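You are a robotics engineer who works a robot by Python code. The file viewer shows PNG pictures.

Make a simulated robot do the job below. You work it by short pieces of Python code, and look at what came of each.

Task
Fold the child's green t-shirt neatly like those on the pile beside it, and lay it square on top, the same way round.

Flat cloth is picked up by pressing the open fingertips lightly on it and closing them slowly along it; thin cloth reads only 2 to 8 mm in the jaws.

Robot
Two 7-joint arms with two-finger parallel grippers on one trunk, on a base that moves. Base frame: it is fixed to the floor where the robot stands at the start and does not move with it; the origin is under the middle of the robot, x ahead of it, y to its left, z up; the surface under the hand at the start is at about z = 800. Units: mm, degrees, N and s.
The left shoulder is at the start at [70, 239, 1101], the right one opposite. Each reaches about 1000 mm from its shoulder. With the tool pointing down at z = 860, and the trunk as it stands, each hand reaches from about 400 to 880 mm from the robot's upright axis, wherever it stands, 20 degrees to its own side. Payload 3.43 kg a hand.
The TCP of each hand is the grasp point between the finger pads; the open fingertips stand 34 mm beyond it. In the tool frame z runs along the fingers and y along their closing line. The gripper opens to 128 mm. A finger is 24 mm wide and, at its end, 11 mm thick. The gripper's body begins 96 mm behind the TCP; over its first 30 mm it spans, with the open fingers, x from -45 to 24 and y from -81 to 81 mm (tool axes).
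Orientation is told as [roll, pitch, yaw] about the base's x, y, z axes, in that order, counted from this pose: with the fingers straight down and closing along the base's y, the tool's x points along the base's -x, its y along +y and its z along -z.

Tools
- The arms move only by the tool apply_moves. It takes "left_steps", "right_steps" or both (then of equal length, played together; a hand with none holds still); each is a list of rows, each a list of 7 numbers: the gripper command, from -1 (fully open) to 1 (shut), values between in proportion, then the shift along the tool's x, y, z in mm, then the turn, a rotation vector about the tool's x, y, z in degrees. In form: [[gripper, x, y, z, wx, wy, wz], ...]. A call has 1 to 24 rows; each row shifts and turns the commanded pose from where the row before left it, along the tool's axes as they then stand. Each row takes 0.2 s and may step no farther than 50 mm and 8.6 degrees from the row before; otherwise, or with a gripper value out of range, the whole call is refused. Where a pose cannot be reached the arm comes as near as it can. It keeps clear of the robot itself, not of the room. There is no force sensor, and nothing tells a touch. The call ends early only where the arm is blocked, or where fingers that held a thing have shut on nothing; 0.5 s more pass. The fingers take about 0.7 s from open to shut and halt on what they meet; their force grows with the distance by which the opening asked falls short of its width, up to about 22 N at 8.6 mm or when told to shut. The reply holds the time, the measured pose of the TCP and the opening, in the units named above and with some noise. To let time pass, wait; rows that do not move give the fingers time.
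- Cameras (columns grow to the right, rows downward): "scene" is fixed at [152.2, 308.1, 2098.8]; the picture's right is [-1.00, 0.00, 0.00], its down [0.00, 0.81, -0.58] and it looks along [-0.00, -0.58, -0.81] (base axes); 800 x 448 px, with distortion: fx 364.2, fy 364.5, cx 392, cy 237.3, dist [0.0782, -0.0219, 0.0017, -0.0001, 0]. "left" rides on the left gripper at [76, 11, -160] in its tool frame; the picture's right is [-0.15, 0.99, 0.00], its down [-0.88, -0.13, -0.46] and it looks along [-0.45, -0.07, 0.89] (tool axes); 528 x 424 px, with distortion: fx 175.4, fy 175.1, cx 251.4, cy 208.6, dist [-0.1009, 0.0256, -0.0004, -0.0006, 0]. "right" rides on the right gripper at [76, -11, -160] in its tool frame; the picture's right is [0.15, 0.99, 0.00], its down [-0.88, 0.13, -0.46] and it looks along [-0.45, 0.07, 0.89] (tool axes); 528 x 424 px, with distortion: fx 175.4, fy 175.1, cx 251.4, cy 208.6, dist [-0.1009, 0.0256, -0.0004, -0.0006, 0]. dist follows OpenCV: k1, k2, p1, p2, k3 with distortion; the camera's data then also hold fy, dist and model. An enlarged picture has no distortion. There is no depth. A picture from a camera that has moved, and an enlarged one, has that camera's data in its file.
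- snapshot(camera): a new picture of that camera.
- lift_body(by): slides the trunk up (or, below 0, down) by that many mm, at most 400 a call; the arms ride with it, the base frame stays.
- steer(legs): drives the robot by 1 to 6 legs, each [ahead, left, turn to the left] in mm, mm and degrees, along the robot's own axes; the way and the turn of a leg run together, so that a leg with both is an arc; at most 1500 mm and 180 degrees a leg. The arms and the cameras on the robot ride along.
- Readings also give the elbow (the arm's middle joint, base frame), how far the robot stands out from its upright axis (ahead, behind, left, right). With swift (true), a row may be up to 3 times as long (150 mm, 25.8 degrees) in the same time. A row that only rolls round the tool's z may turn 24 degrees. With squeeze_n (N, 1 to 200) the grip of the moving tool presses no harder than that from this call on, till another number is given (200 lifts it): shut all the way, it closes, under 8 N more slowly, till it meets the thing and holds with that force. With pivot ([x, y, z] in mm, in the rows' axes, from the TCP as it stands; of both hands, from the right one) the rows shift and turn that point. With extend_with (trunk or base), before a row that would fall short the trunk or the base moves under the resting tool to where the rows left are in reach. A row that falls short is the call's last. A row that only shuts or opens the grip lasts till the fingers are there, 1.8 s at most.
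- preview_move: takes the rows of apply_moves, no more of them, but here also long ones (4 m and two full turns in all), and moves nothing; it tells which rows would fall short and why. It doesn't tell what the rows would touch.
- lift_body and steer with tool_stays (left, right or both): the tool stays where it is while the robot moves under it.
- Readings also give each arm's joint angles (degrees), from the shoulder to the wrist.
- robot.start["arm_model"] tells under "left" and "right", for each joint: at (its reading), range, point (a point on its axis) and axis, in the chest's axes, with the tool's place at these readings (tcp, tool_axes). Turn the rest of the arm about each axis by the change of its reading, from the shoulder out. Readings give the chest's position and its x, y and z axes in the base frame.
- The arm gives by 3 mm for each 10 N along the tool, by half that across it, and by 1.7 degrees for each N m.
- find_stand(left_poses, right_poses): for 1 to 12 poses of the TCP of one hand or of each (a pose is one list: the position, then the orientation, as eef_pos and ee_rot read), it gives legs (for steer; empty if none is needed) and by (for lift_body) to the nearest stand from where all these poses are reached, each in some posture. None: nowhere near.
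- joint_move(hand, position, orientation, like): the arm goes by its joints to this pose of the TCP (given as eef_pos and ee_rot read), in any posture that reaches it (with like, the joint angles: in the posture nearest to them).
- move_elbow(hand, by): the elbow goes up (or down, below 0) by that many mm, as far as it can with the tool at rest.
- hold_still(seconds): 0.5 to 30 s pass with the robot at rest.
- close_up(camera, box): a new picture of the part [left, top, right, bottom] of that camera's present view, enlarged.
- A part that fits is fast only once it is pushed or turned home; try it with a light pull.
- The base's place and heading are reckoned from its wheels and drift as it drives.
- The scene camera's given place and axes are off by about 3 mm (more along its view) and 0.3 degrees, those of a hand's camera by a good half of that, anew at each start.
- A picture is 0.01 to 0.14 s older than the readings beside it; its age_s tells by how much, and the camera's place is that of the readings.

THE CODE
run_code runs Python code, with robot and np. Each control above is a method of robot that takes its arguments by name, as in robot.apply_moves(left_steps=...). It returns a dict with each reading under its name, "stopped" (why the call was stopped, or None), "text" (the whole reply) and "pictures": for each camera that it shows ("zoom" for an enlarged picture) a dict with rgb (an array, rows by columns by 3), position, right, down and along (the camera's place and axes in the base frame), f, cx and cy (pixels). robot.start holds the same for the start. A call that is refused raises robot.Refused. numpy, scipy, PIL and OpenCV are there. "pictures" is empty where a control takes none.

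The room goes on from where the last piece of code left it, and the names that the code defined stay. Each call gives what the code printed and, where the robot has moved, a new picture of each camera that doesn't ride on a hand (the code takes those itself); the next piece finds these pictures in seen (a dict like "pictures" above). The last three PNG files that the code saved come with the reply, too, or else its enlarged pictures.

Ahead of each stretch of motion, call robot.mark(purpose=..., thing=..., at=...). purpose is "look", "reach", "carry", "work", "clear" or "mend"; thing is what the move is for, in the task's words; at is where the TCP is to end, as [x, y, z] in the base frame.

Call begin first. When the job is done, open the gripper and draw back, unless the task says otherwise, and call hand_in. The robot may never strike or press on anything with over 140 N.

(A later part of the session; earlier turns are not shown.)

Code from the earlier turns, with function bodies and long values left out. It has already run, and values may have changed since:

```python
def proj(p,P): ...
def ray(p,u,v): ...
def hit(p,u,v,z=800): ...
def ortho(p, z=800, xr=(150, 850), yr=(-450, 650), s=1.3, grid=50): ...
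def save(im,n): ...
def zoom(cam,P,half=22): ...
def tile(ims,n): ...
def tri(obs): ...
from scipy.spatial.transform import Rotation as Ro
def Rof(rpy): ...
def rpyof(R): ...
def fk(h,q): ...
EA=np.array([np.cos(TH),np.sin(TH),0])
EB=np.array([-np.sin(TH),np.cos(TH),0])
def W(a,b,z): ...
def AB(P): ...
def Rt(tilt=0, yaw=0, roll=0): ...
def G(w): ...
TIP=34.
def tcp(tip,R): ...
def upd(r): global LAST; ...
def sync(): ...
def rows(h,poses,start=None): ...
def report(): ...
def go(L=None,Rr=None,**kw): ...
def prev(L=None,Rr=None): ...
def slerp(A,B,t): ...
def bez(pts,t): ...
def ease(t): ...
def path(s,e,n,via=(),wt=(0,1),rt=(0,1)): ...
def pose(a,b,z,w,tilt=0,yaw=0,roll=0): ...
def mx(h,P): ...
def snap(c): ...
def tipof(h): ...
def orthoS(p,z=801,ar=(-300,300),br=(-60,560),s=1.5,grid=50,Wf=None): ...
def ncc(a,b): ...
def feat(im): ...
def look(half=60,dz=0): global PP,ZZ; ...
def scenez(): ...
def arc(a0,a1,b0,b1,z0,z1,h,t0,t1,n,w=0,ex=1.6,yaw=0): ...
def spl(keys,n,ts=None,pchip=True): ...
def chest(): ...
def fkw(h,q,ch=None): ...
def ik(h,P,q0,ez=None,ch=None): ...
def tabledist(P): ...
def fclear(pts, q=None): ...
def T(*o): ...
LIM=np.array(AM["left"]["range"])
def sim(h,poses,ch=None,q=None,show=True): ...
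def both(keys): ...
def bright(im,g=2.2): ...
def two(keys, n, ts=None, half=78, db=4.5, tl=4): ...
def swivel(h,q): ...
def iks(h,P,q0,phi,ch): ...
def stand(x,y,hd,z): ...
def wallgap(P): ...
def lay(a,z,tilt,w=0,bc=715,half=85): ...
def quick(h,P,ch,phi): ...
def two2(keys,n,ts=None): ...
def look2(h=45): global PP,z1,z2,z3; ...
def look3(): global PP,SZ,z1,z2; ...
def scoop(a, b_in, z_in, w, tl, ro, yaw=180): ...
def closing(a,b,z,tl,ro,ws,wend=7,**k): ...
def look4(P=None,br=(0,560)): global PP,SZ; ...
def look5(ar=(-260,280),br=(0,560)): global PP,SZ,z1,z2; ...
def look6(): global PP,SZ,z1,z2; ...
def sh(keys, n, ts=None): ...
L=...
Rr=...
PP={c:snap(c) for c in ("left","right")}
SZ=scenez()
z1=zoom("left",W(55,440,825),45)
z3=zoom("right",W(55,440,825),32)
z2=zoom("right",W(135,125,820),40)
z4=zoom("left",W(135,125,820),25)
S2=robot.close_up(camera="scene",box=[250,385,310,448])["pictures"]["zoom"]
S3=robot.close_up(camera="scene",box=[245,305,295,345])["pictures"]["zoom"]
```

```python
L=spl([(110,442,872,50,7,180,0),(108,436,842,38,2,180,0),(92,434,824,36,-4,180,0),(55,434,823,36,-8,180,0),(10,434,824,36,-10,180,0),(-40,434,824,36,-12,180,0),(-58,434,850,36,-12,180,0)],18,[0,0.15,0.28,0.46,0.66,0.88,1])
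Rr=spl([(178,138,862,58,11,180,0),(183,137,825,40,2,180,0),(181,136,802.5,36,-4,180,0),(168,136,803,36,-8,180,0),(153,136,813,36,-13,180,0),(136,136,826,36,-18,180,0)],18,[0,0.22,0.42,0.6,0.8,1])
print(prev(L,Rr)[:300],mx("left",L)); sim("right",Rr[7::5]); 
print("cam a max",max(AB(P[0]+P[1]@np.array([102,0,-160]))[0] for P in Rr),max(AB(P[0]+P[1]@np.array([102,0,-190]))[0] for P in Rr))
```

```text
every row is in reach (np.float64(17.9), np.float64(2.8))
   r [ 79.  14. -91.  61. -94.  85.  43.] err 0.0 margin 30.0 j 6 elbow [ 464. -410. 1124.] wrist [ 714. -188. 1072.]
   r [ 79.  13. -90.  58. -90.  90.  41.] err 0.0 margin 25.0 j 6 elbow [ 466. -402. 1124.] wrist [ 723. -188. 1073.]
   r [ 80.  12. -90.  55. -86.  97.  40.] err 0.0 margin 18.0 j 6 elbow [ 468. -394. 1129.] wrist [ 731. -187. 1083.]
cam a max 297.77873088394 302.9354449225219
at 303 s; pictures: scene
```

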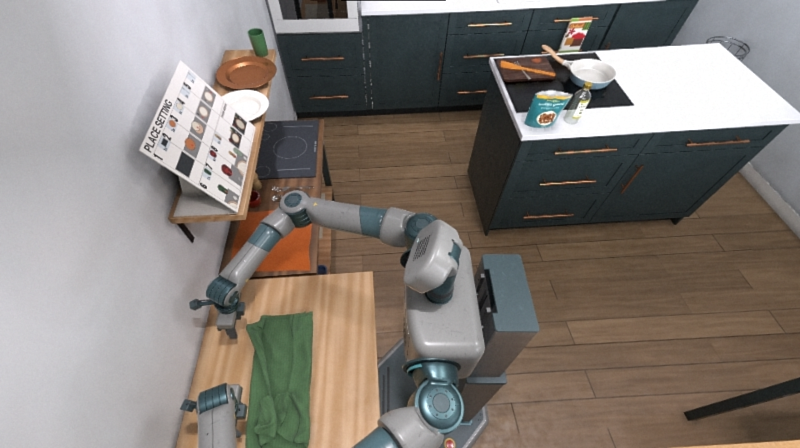

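```python
Rr=spl([(178,138,862,58,11,180,0),(182,137,825,40,5,180,0),(180,136,802,36,0,180,0),(168,136,802.5,36,-3,180,0),(153,136,812,36,-8,180,0),(136,136,825,36,-13,180,0)],18,[0,0.22,0.42,0.6,0.8,1])
print("cam a max",max(AB(P[0]+P[1]@np.array([102,0,-190]))[0] for P in Rr))
robot.mark(purpose="work",thing="green t-shirt (stroke the far sleeve and hem corner inward)",at=[float(x) for x in Rr[-1][0]])
r=go(L,Rr)
PP={c:snap(c) for c in ("left","right")}
SZ=scenez(); z2=zoom("right",W(125,130,820),55); S3=robot.close_up(camera="scene",box=[245,305,295,345])["pictures"]["zoom"]
z1=zoom("left",W(0,440,820),85)
save(tile([PP["left"]["rgb"],PP["right"]["rgb"],z1["rgb"],z2["rgb"]],2),"t1.png")
save(SZ["rgb"],"t2.png"); save(S3["rgb"],"t3.png")
```

```text
cam a max 285.92302418249216
left tip(a,b,z) [-58.6 434.5 849.5] err [-0.6  0.4 -0.6] rot err [-0.   0.1 -0.1] w 36.1 elbow [389.0, 397.0, 1235.0] q [97.6, 40.6, -114.8, 119.5, -82.5, 71.9, 78.3]
right tip(a,b,z) [136.9 137.  824.8] err [ 0.8  0.9 -0.2] rot err [ 0.2 -0.1 -0. ] w 35.3 elbow [463.0, -422.0, 1136.0] q [81.0, 15.6, -91.2, 64.6, -87.2, 91.8, 45.1]
t 306.8 chest [-17.7, -98.8, 1202.6] base [-25.0, -97.5, 0.3] stopped None
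at 307 s; pictures: scene, t1.png, t2.png, t3.png
```

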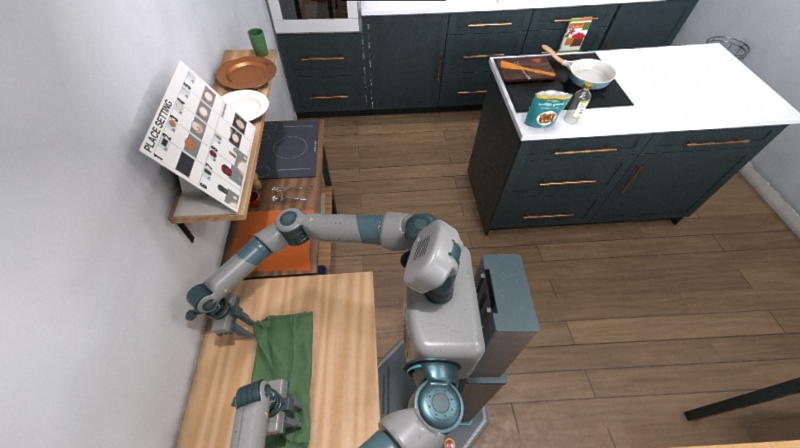

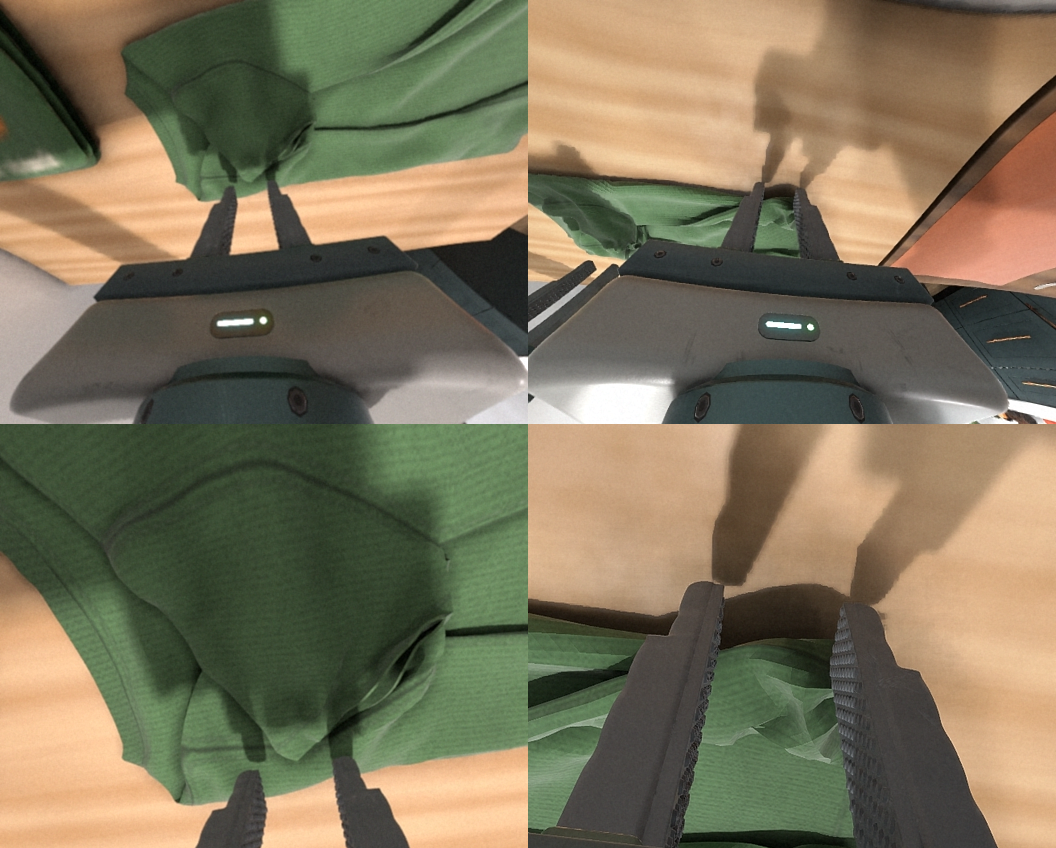

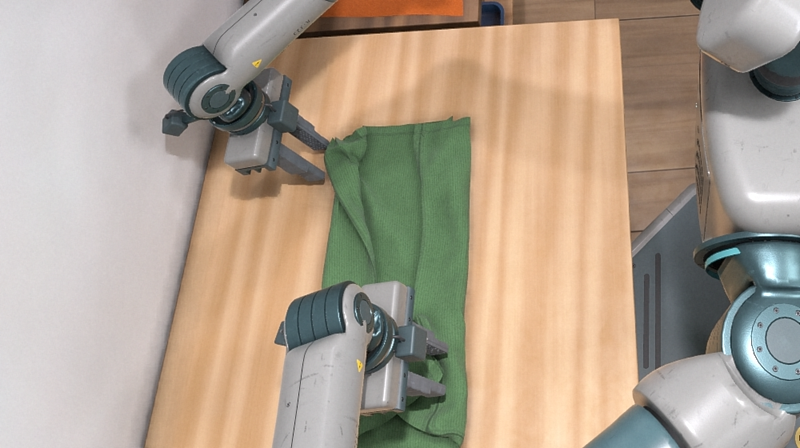

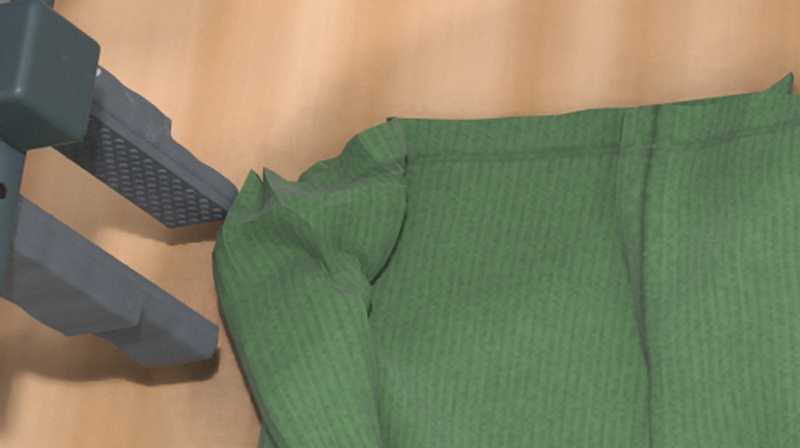

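```python
Rr=spl([(136,136,825,36,-13,180,0),(112,136,826,36,-16,180,0),(80,136,822,36,-18,180,0),(35,136,819,36,-18,180,0),(18,136,826,36,-16,180,0),(10,136,850,36,-14,180,0)],12,[0,0.17,0.38,0.68,0.83,1])
robot.mark(purpose="work",thing="green t-shirt (stroke the far hem corner inward)",at=[float(x) for x in Rr[-1][0]])
r=go(None,Rr)
PP={c:snap(c) for c in ("left","right")}
SZ=scenez(); z2=zoom("right",W(60,130,812),75)
z1=zoom("left",W(20,130,812),45)
save(tile([PP["left"]["rgb"],PP["right"]["rgb"],z1["rgb"],z2["rgb"]],2),"t1.png")
save(SZ["rgb"],"t2.png"); save(orthoS(SZ,812,(-200,300),(50,540),1.9),"t3.png")
```

```text
left tip(a,b,z) [-58.9 434.3 849.6] err [-0.8  0.2 -0.5] rot err [ 0.1  0.2 -0.1] w 36.1 elbow [390.0, 396.0, 1235.0] q [97.5, 40.6, -114.8, 119.4, -82.4, 72.0, 78.2]
right tip(a,b,z) [ 10.6 136.5 849.6] err [ 0.4  0.3 -0.4] rot err [ 0.4 -0.3 -0.1] w 35.3 elbow [438.0, -504.0, 1140.0] q [80.9, 27.0, -90.3, 96.9, -86.1, 91.7, 66.1]
t 310.1 chest [-18.3, -99.0, 1202.6] base [-25.0, -97.4, 0.3] stopped None
at 310 s; pictures: scene, t1.png, t2.png, t3.png
```

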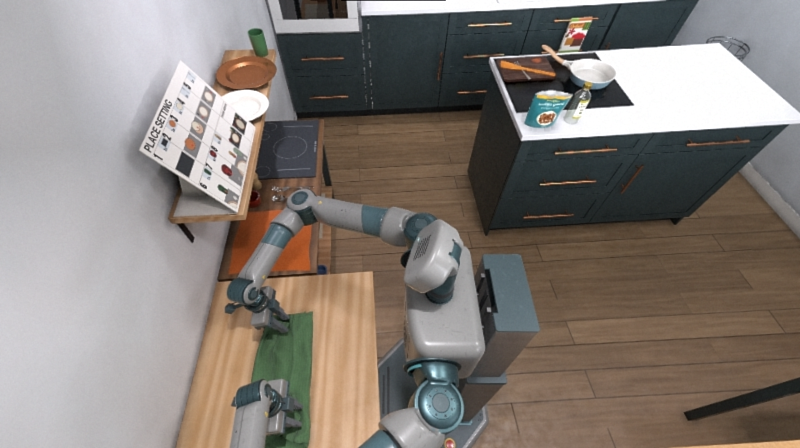

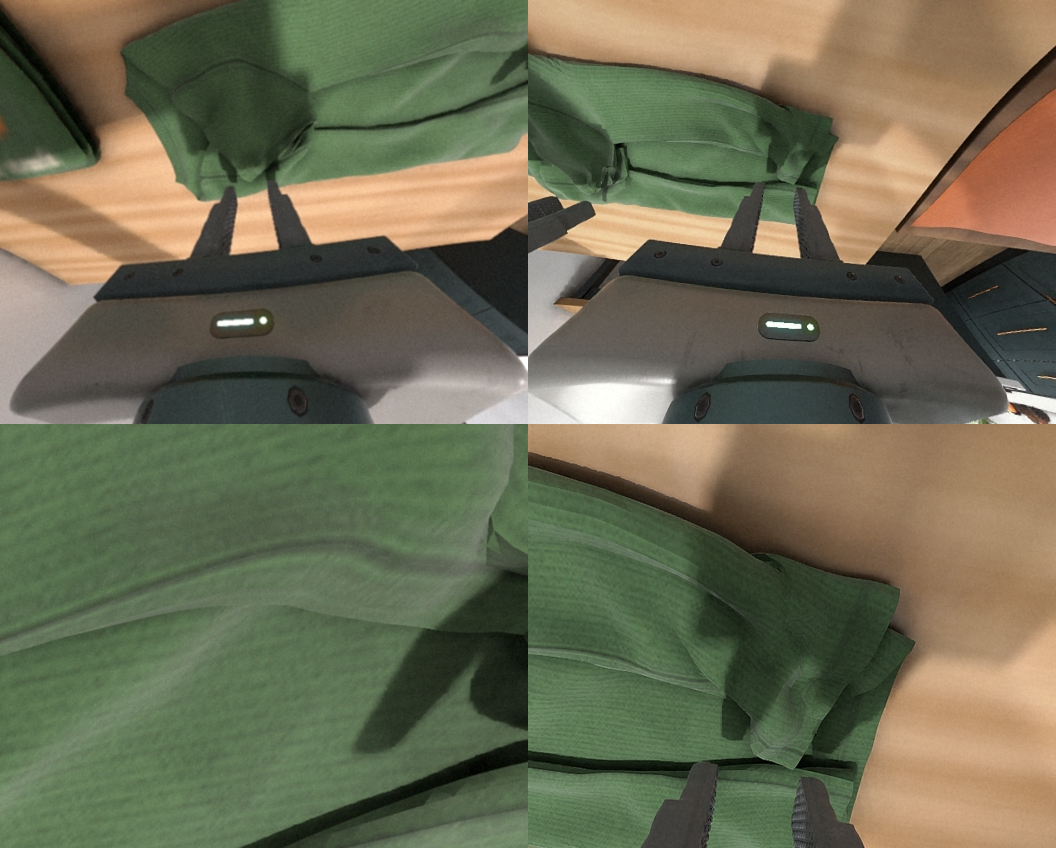

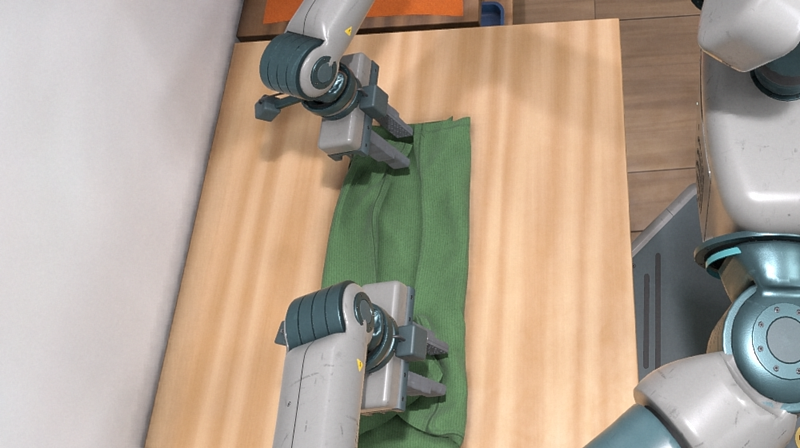

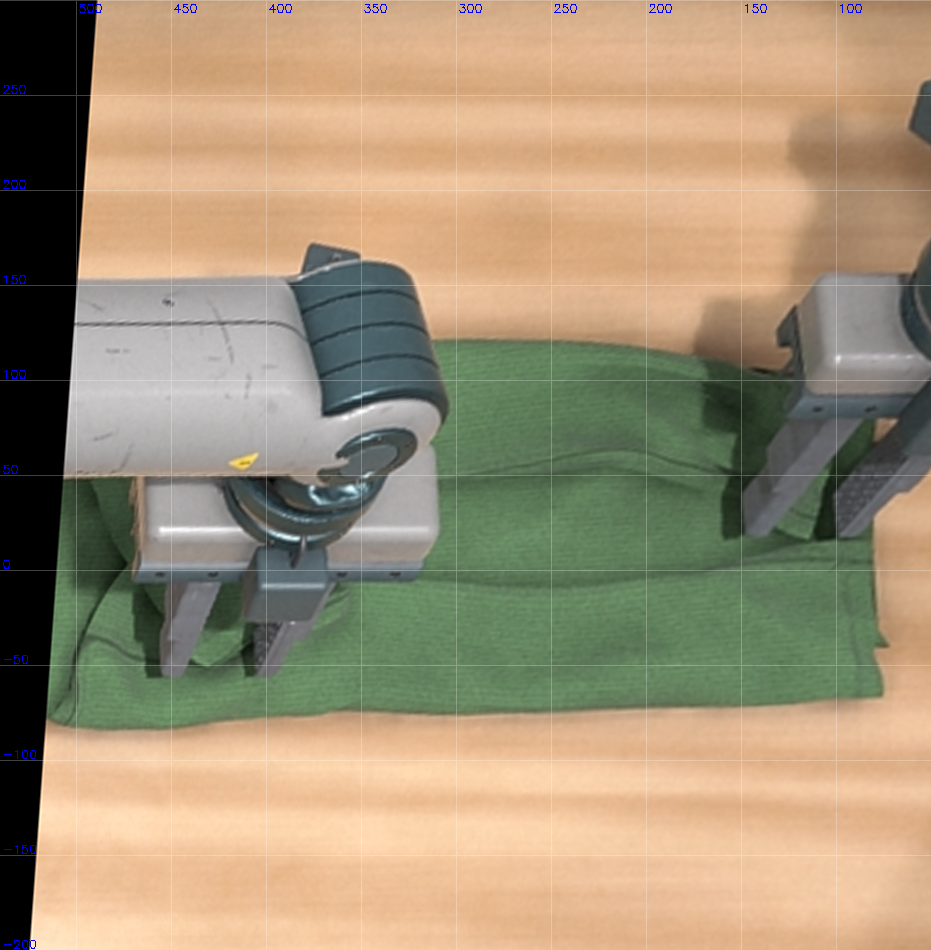

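```python
zr=robot.close_up(camera="right",box=[130,50,350,230])["pictures"]["zoom"]
save(orthoS(zr,812,(-110,140),(50,300),3.6,grid=25),"t1.png")
zl=robot.close_up(camera="left",box=[90,0,370,225])["pictures"]["zoom"]
save(orthoS(zl,812,(-120,130),(330,600),3.4,grid=25),"t2.png")
save(zoom("right",W(60,115,812),42)["rgb"],"t3.png")
```

```text
at 310 s; pictures: t1.png, t2.png, t3.png
```

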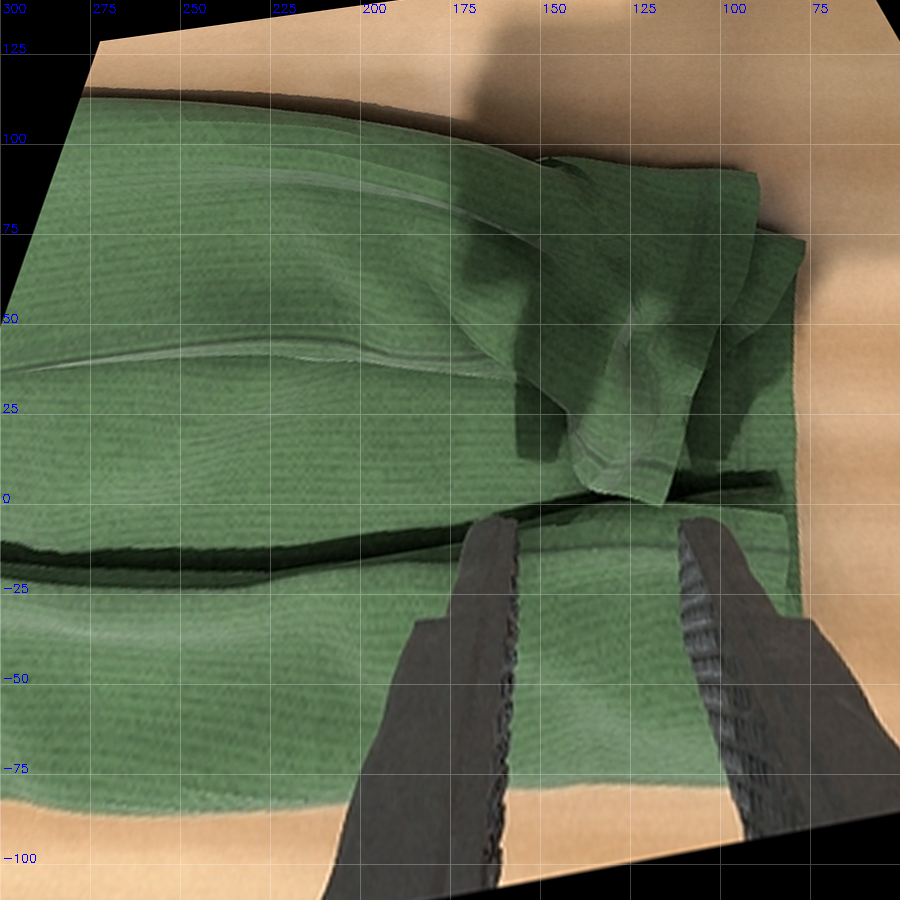

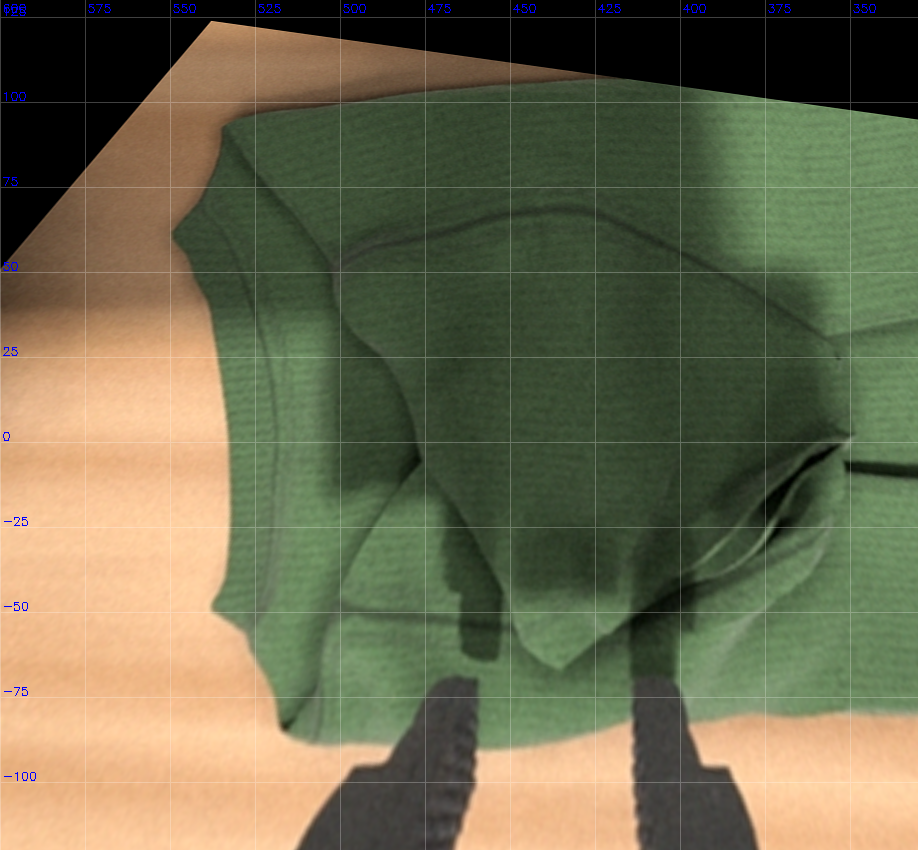

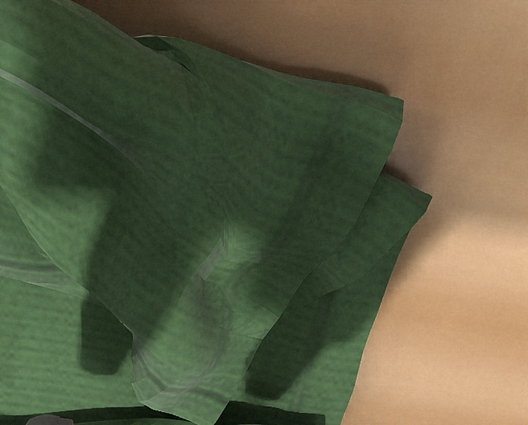

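```python
print({k:v for k,v in LAST.items() if k not in ("pictures","text")})
print(LIM)
def pair(ac,bc,z,w,roll,psi=0,half=70,tl=7,db=0,wl=None):
    # two hands side by side; psi turns the pair CCW about the vertical; roll in the pair's own frame
    out=[]
    for s in (1,-1):
        Rz=Ro.from_euler("z",psi,degrees=True).as_matrix()
        R=Rz@Rt(-tl*s,180,roll)
        d=Rz@(EA*half*s+EB*db*s)
        out.append((tcp(W(ac,bc,z)+d,R),R,w))
    return out
KEY={"apex":pair(6,350,985,0,-15),"end":pair(4,505,828,0,-30),"scoop":pair(4,515,805,0,-10,half=76,tl=5),
     "hang":pair(4,470,1075,0,0,half=76,tl=5),"turn":pair(10,600,1085,0,0,45,half=76,tl=5),"touch":pair(35,715,1055,0,0,90,half=76,tl=5),
     "mid":pair(140,715,950,0,-5,90,half=76,tl=5),"laid":pair(218,715,845,0,-10,90,half=76,tl=5)}
print(AB(KEY["laid"][0][0]+KEY["laid"][0][1][:,2]*TIP),KEY["laid"][0][1][:,2])
def evalstand(st,keys,phis=(20,35,50,65),show=False):
    ch=stand(*st); worst=[]
    for hi,h in enumerate(("left","right")):
        q=np.array(LAST[h+"_joint angles"])
        for k in keys:
            best=None
            for phi in phis:
                q1,e,pts=iks(h,KEY[k][hi],q,phi if h=="left" else phi-20,ch)
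                m=np.minimum(q1-LIM[:,0],LIM[:,1]-q1); g=wallgap(pts[3]) if h=="left" else 999
                sc=min(m.min(),(g-90)/3)-e
                if best is None or sc>best[0]: best=(sc,q1,e,m,g,phi,pts)
            q=best[1]; worst.append(best[0])
            if show: print(h[0],k,q.round(),"err",round(best[2],1),"margin",best[3].min().round(),"j",best[3].argmin()+1,"gap",best[4],"phi",best[5],"elbow",best[6][3].round())
    return np.round(worst)
for st in [(40,-60,22,1205),(40,-20,20,1205),(60,-80,25,1205)]:
    print(st,evalstand(st,list(KEY)))
```

```text
{'stopped': None, 'time_s': 310.1, 'left_eef_pos': [440.1, 91.6, 882.8], 'left_ee_rot': [-0.1, -12.2, -176.1], 'left_gripper_width': 36.1, 'left_joint angles': [97.5, 40.6, -114.8, 119.4, -82.4, 72.0, 78.2], 'left_elbow': [390.0, 396.0, 1235.0], 'right_eef_pos': [531.1, -200.8, 882.6], 'right_ee_rot': [-0.4, -13.7, -176.0], 'right_gripper_width': 35.3, 'right_joint angles': [80.9, 27.0, -90.3, 96.9, -86.1, 91.7, 66.1], 'right_elbow': [438.0, -504.0, 1140.0], "right joints allow a turn about the tool's z of": [110.0, -230.0], 'trunk travel left (down, up)': [-683.0, 257.0], 'robot x, y, heading': [-25.0, -97.4, 0.3], 'stands out': [690.0, 300.0, 580.0, 470.0], 'chest position': [-18.3, -99.0, 1202.6], 'chest axes': [[1.0, 0.001, -0.0043], [-0.001, 1.0, -0.0003], [0.0043, 0.0003, 1.0]]}
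[[ -66.  170.]
 [ -23.  147.]
 [-147.  147.]
 [   2.  144.]
 [-164.  164.]
 [-115.  115.]
 [-172.  172.]]
[218. 791. 845.] [ 0.17864568 -0.07487645 -0.98106026]
(40, -60, 22, 1205) [28. 17. 31. 31. 19. -1.  5. 16. 13. 10. 21. 25. 29. 21. 21. 19.]
(40, -20, 20, 1205) [26. 17. 24. 30. 11. -8. -2.  3.  9. 13. 22. 20. 32. 24. 25. 22.]
(60, -80, 25, 1205) [28. 20. 32. 31. 20.  5. 10. 19. 12. 10. 21. 24. 29. 22. 23. 21.]
at 310 s; pictures: none, as the robot has not moved
```

```python
S=snap("scene")
im=ortho(S,0,(-900,600),(-900,500),0.62,grid=100); save(im,"t1.png")
im=ortho(S,250,(-700,500),(-700,500),0.75,grid=100); save(im,"t2.png")
print(hit(S,690,412,0).round())
evalstand((60,-80,25,1205),list(KEY),show=True)
for st in [(60,-100,27,1205),(70,-110,27,1205),(50,-110,28,1205),(60,-100,27,1260)]:
    print(st,evalstand(st,list(KEY)))
```

```text
[-1364.   -97.     0.]
l apex [ 105.    5. -105.   91.  -60.   68.   56.] err 0.0 margin 28.0 j 2 gap 279 phi 20 elbow [ 397.  349. 1312.]
l end [  91.   24. -115.   89.  -55.   55.   24.] err 0.0 margin 32.0 j 3 gap 149 phi 20 elbow [ 324.  474. 1198.]
l scoop [  92.   18. -115.   92.  -77.   62.   47.] err 0.0 margin 32.0 j 3 gap 188 phi 20 elbow [ 357.  438. 1206.]
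l hang [ 122.    8. -115.   91.  -52.   76.   48.] err 0.0 margin 31.0 j 2 gap 273 phi 35 elbow [ 343.  352. 1425.]
l turn [ 128.   26. -127.   93.  -51.   75.   73.] err 0.0 margin 20.0 j 3 gap 164 phi 35 elbow [ 248.  454. 1434.]
l touch [ 130.   38. -138.   92.  -53.   70.  103.] err 0.0 margin 9.0 j 3 gap 104 phi 35 elbow [ 176.  509. 1416.]
l mid [ 113.   31. -132.   77.  -58.   62.  100.] err 0.0 margin 15.0 j 3 gap 119 phi 35 elbow [ 264.  500. 1332.]
l laid [  98.   24. -128.   60.  -59.   54.   94.] err 0.0 margin 19.0 j 3 gap 152 phi 35 elbow [ 325.  471. 1241.]
r apex [106.  15. -98. 132. -75.  92. 134.] err 0.0 margin 12.0 j 4 gap 999 phi 35 elbow [ 627. -163. 1317.]
r end [  88.  -13. -111.   88.  -82.   99.  120.] err 0.0 margin 10.0 j 2 gap 999 phi 35 elbow [ 543.   22. 1178.]
r scoop [  79.   -1. -101.  104. -101.   94.  128.] err 0.0 margin 21.0 j 6 gap 999 phi 20 elbow [ 588.  -52. 1121.]
r hang [113.  11. -90. 120. -72.  86. 129.] err 0.0 margin 24.0 j 4 gap 999 phi 35 elbow [ 600. -142. 1374.]
r turn [112.   6. -91. 106. -73.  84.  76.] err 0.0 margin 29.0 j 2 gap 999 phi 35 elbow [ 590. -109. 1369.]
r touch [107.  -1. -96.  81. -73.  82.  12.] err 0.0 margin 22.0 j 2 gap 999 phi 35 elbow [ 577.  -54. 1331.]
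r mid [ 91.  -0. -89.  71. -94.  86.   2.] err 0.0 margin 23.0 j 2 gap 999 phi 20 elbow [ 599.  -54. 1213.]
r laid [  83.   -2.  -94.   57. -103.   77.   -8.] err 0.0 margin 21.0 j 2 gap 999 phi 20 elbow [ 587.  -42. 1151.]
(60, -100, 27, 1205) [28. 26. 33. 31. 20. 10. 16. 25. 14. 10. 22. 26. 29. 21. 23. 20.]
(70, -110, 27, 1205) [29. 26. 32. 31. 21.  9. 16. 26. 15.  8. 20. 27. 27. 20. 21. 19.]
(50, -110, 28, 1205) [26. 31. 33. 29. 25. 12. 17. 34. 16. 11. 22. 28. 29. 21. 22. 20.]
(60, -100, 27, 1260) [27. 29. 31. 32. 19.  8. 16. 29. 14.  9. 21. 24. 28. 22. 22. 19.]
at 310 s; pictures: t1.png, t2.png
```

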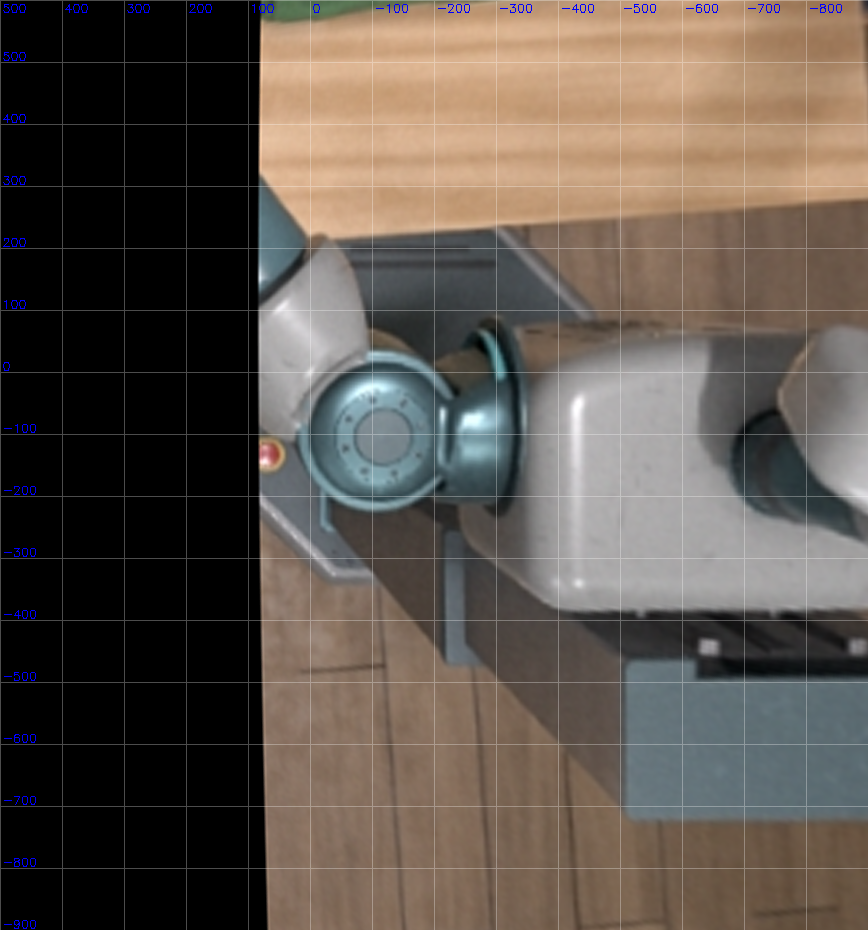

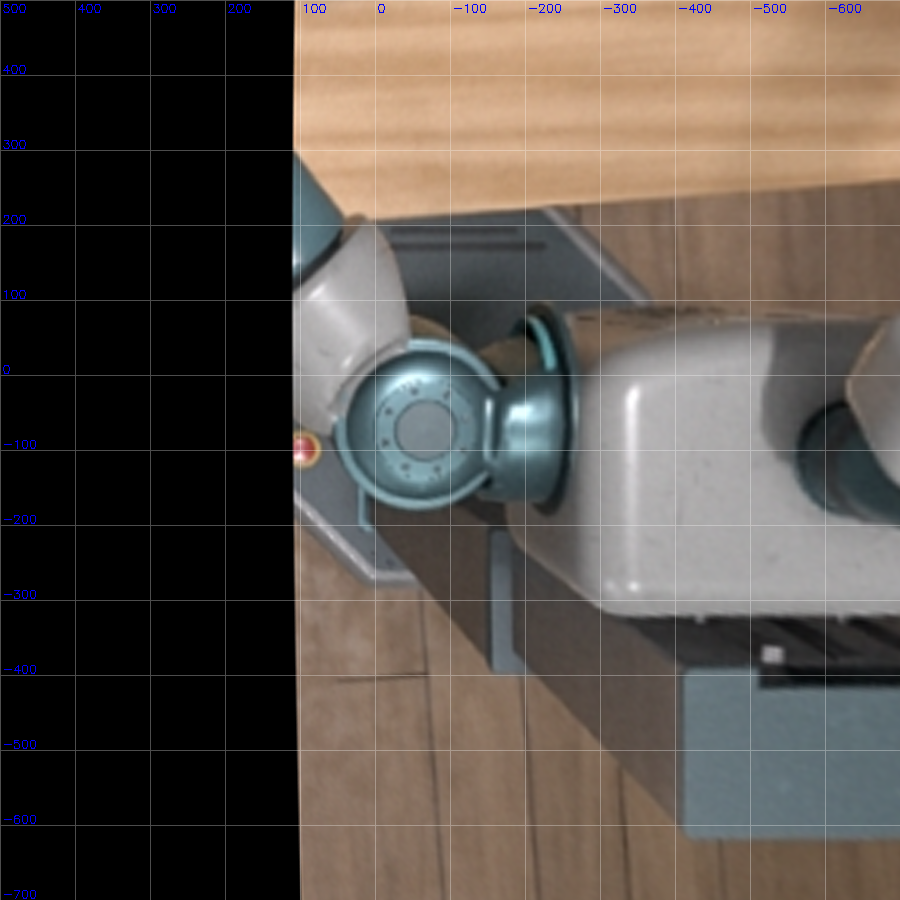

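```python
L=spl([(-58,434,850,36,-12,180,0),(-20,410,880,38,-10,180,0),(75,270,890,44,-8,180,3),(82,130,865,46,-7,180,5),(78,95,842,46,-7,180,5)],18,[0,0.15,0.52,0.85,1])
Rr=spl([(10,136,850,36,-14,180,0),(-25,120,868,40,-4,180,2),(-60,92,858,42,6,180,5),(-62,87,842,42,7,180,5)],12,[0,0.35,0.78,1]); Rr+=[Rr[-1]]*6
print(prev(L,Rr)[:400],mx("left",L),mx("right",Rr)); sim("left",L[3::5]+L[-1:]); sim("right",Rr[3::4])
```

```text
every row is in reach (np.float64(28.9), np.float64(0.9)) (np.float64(13.0), np.float64(2.6))
   l [  99.   33. -111.  109.  -78.   75.   75.] err 0.0 margin 35.0 j 4 elbow [ 418.  353. 1251.] wrist [ 540.   54. 1150.]
   l [  97.   15. -109.   86.  -75.   79.   71.] err 0.0 margin 36.0 j 6 elbow [ 467.  225. 1246.] wrist [ 615.  -66. 1157.]
   l [  94.   -3. -108.   67.  -74.   82.   71.] err 0.0 margin 20.0 j 2 elbow [ 474.   92. 1222.] wrist [ 627. -198. 1140.]
   l [  90.  -12. -109.   54.  -74.   82.   68.] err 0.0 margin 11.0 j 2 elbow [ 460.   23. 1192.] wrist [ 628. -259. 1109.]
   r [ 81.  34. -89. 113. -93.  88.  75.] err 0.0 margin 27.0 j 6 elbow [ 416. -551. 1148.] wrist [ 512. -227. 1137.]
   r [  79.   42.  -89.  127. -104.   84.   82.] err 0.0 margin 17.0 j 4 elbow [ 381. -600. 1138.] wrist [ 441. -268. 1130.]
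   r [  76.   45.  -91.  130. -110.   83.   83.] err 0.0 margin 14.0 j 4 elbow [ 367. -614. 1126.] wrist [ 423. -281. 1109.]
   r [  76.   45.  -91.  130. -110.   83.   83.] err 0.0 margin 14.0 j 4 elbow [ 367. -614. 1126.] wrist [ 423. -281. 1109.]
at 310 s; pictures: scene
```

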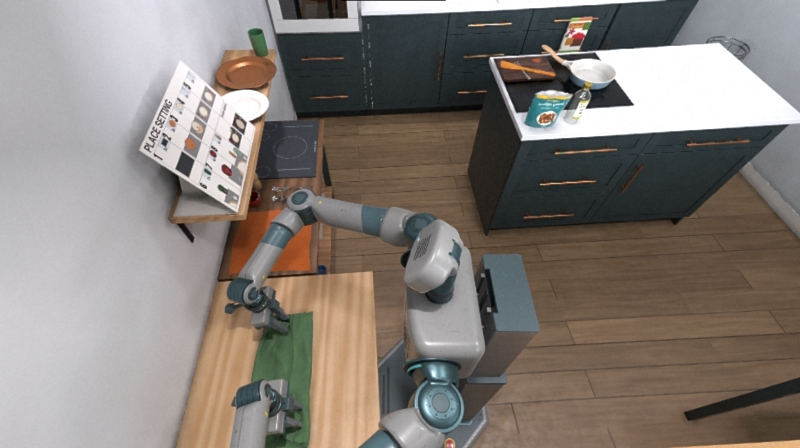

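```python
robot.mark(purpose="reach",thing="green t-shirt (hem corners, for the half fold)",at=[float(x) for x in L[-1][0]])
r=go(L,Rr)
PP={c:snap(c) for c in ("left","right")}
SZ=scenez(); z1=zoom("left",W(70,100,808),55); z2=zoom("right",W(-50,95,808),55)
save(tile([PP["left"]["rgb"],PP["right"]["rgb"],z1["rgb"],z2["rgb"]],2),"t1.png")
save(np.hstack([orthoS(z1,808,(10,130),(50,160),4.5,grid=25),orthoS(z2,808,(-110,10),(40,150),4.5,grid=25)]),"t2.png"); save(SZ["rgb"],"t3.png")
```

```text
left tip(a,b,z) [ 76.7  95.6 841.1] err [-1.1  0.5 -0.9] rot err [-0.1  0.3 -0. ] w 45.2 elbow [461.0, 29.0, 1194.0] q [90.1, -10.9, -108.4, 56.7, -74.4, 81.7, 69.3]
right tip(a,b,z) [-60.8  87.8 840.9] err [ 1.1  0.8 -1.1] rot err [ 0.2 -0.   0. ] w 41.4 elbow [370.0, -613.0, 1132.0] q [77.8, 44.1, -92.2, 130.5, -110.3, 81.7, 83.9]
t 314.9 chest [-18.2, -101.4, 1203.1] base [-25.0, -97.5, 0.3] stopped None
at 315 s; pictures: scene, t1.png, t2.png, t3.png
```

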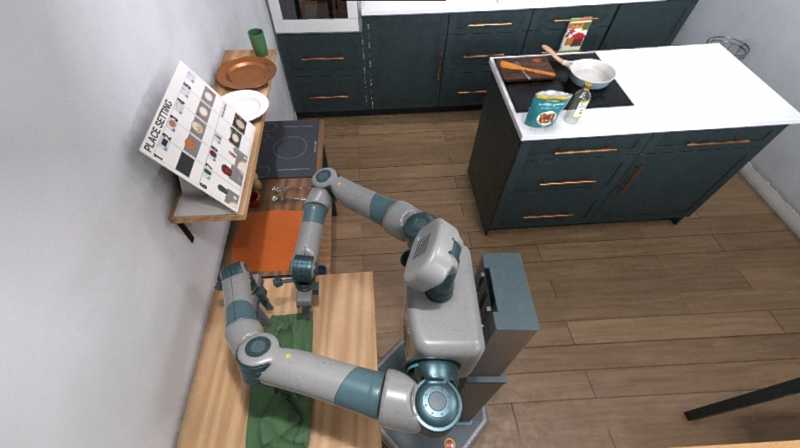

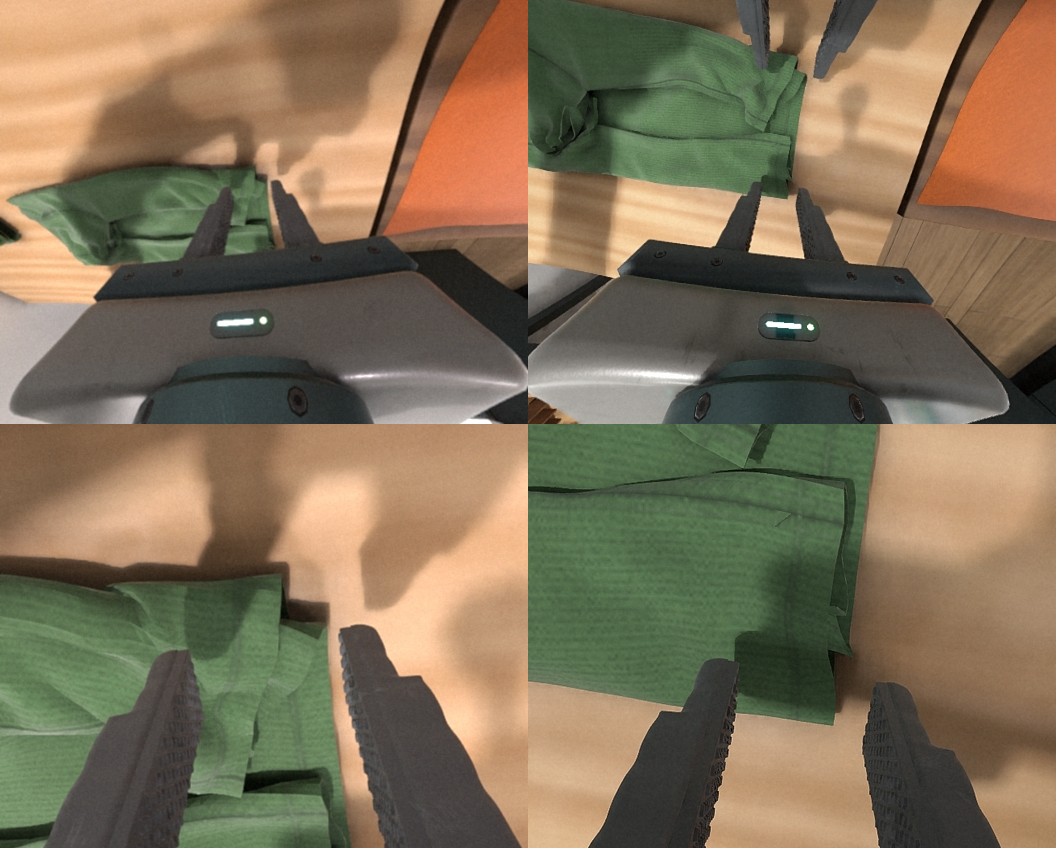

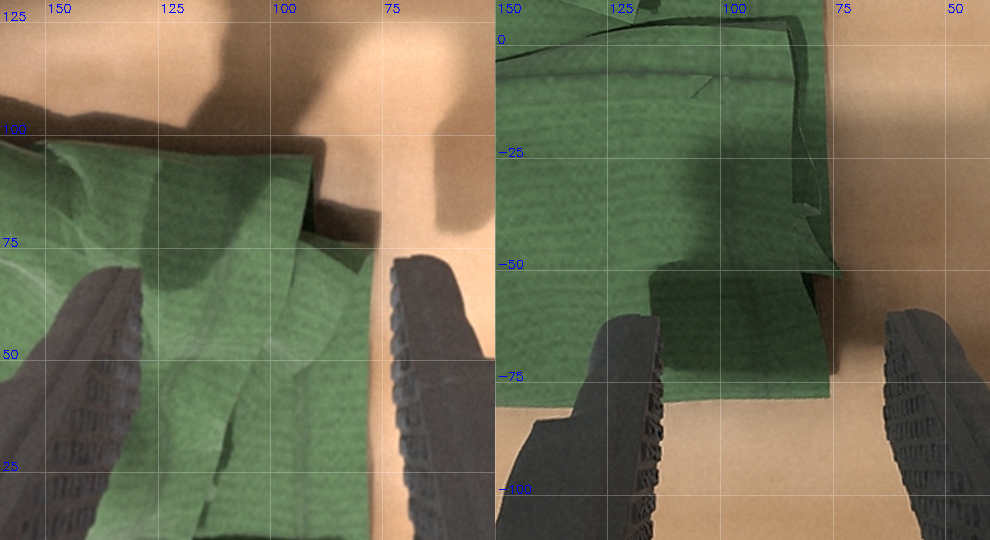

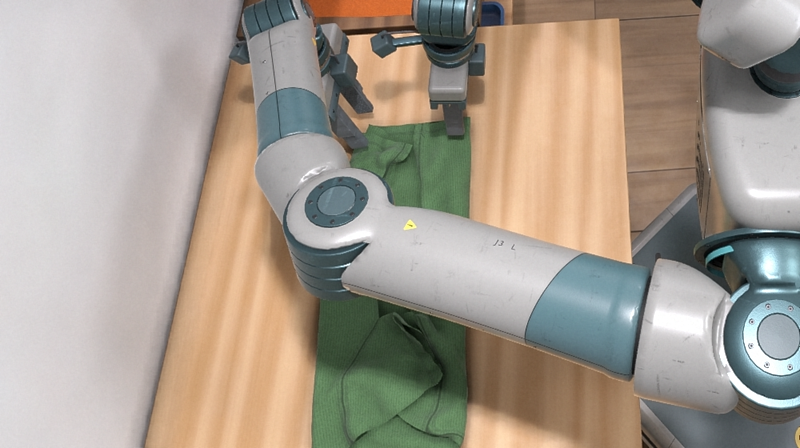

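```python
def scp(a,bf,zf,w,tl,ro,side=1,yaw=180,wcmd=None):
    # the pad on the `side` (+b / -b) stays at (bf,zf)
    R=Rt(tl,yaw,ro); y=R[:,1]*np.sign(R[:,1]@EB)
    return (tcp(W(a,bf,zf)-side*y*w/2,R),R,w if wcmd is None else wcmd)
L=[scp(76,118,z,49,-7,ro) for z,ro in ((835,6),(820,7),(810,7),(806.1,7),(806.1,7))]
Rr=[scp(-60,110,z,42,7,ro) for z,ro in ((835,6),(820,7),(810,7),(805.2,7),(805.2,7))]
print(prev(L,Rr)[:200]); sim("left",L[-1:])
robot.mark(purpose="reach",thing="green t-shirt (hem corners)",at=[float(x) for x in L[-1][0]])
r=go(L,Rr)
z1=zoom("left",tipof("left"),50); z2=zoom("right",tipof("right"),50); z3=zoom("right",tipof("left"),40)
save(tile([z1["rgb"],z2["rgb"],z3["rgb"],snap("right")["rgb"]],2),"t1.png")
```

```text
every row is in reach
   l [  86.  -14. -111.   50.  -76.   82.   67.] err 0.0 margin 9.0 j 2 elbow [ 454.    5. 1165.] wrist [ 626. -269. 1069.]
left tip(a,b,z) [ 74.6  94.1 805.6] err [-1.3  0.5  2.5] rot err [-0.3  0.2 -0. ] w 49.0 elbow [455.0, 11.0, 1170.0] q [86.8, -13.5, -110.5, 52.1, -75.9, 81.4, 68.0]
right tip(a,b,z) [-59.6  89.9 804.9] err [0.2 0.7 2.3] rot err [ 0.1 -0.1 -0. ] w 41.4 elbow [360.0, -617.0, 1108.0] q [73.2, 44.7, -93.1, 128.4, -114.9, 77.8, 82.0]
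t 316.1 chest [-19.7, -101.1, 1203.5] base [-25.0, -97.4, 0.3] stopped None
at 316 s; pictures: scene, t1.png
```

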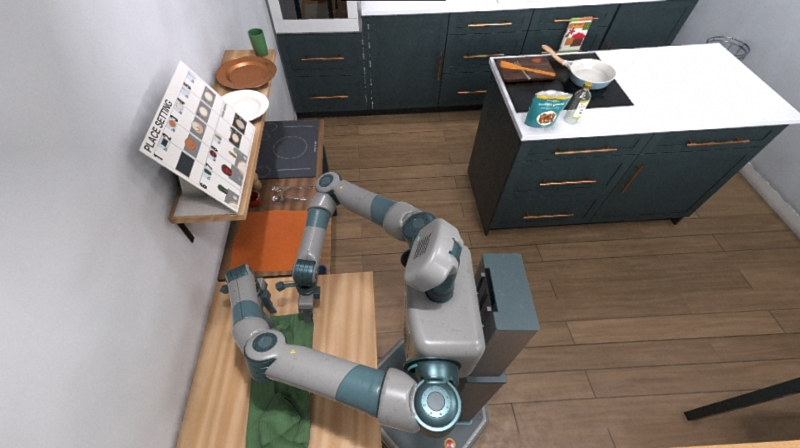

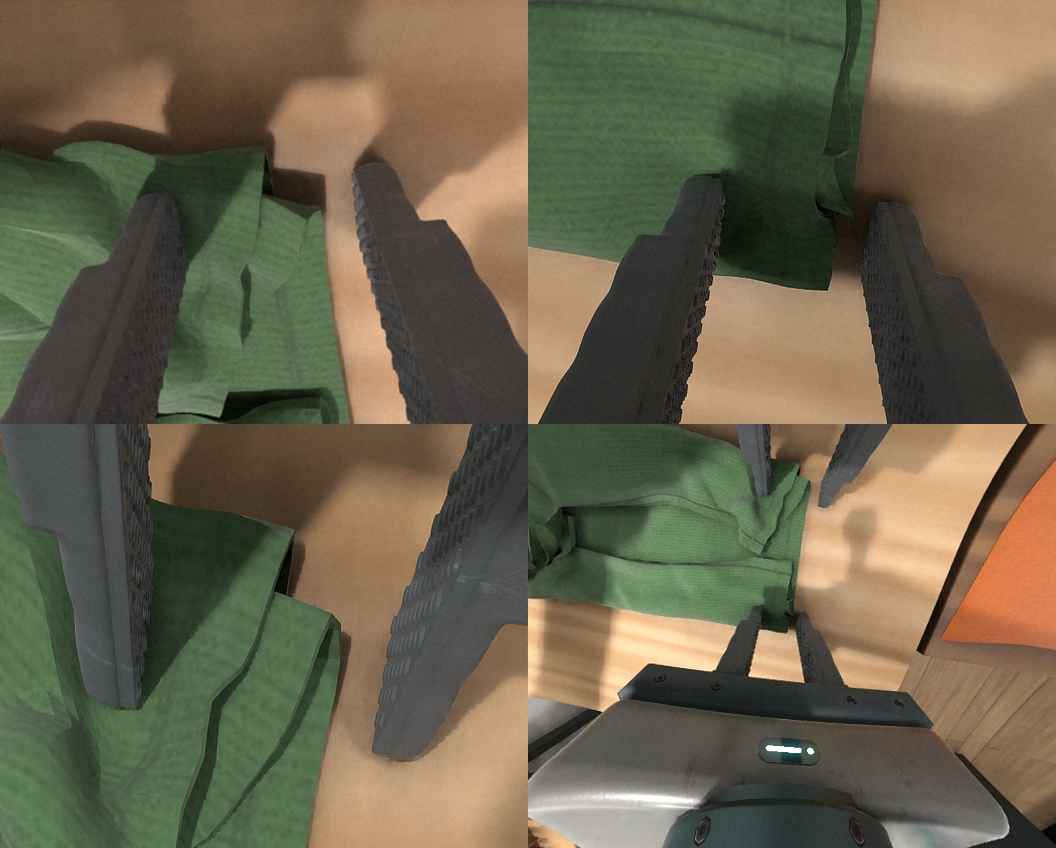

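```python
def sched(w0,z0,zend):
    ws=list(np.linspace(w0,7,8)[1:]); return [(w,max(zend,z0-(w0-w)*0.13)) for w in ws]
L=[scp(76,118,z,w,-7,7) for w,z in sched(49,806.1,803.4)]+[scp(76,118,803.4,7,-7,7,wcmd=0)]*2
Rr=[scp(-60,110,z,w,7,7) for w,z in sched(42,805.2,803.4)]+[scp(-60,110,803.4,7,7,7,wcmd=0)]*2
L+=[scp(76,118,812,7,-7,6,wcmd=0),scp(76,120,830,7,-7,4,wcmd=0)]
Rr+=[scp(-60,110,812,7,7,6,wcmd=0),scp(-60,113,830,7,7,4,wcmd=0)]
robot.mark(purpose="work",thing="green t-shirt (pinch the hem corners)",at=[float(x) for x in L[-1][0]])
r=go(L,Rr)
z1=zoom("left",tipof("left")-[0,0,10],50); z2=zoom("right",tipof("right")-[0,0,10],50); z3=zoom("right",tipof("left")-[0,0,10],40)
save(tile([z1["rgb"],z2["rgb"],z3["rgb"],snap("right")["rgb"]],2),"t1.png"); SZ=scenez(); save(SZ["rgb"],"t2.png")
```

```text
left tip(a,b,z) [ 74.8 117.2 828.8] err [-1.3  0.5 -0.9] rot err [ 0.2  0.  -0.2] w 4.2 elbow [468.0, 56.0, 1196.0] q [91.0, -7.3, -110.4, 62.7, -74.0, 78.3, 70.8]
right tip(a,b,z) [-59.5 109.8 829. ] err [ 0.4  0.1 -0.8] rot err [ 0.5 -0.2 -0.1] w 8.0 elbow [386.0, -590.0, 1119.0] q [76.9, 40.2, -92.6, 129.6, -112.1, 83.1, 86.9]
t 323.9 chest [-18.0, -101.3, 1199.7] base [-25.0, -97.4, 0.3] stopped None
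at 324 s; pictures: scene, t1.png, t2.png
```

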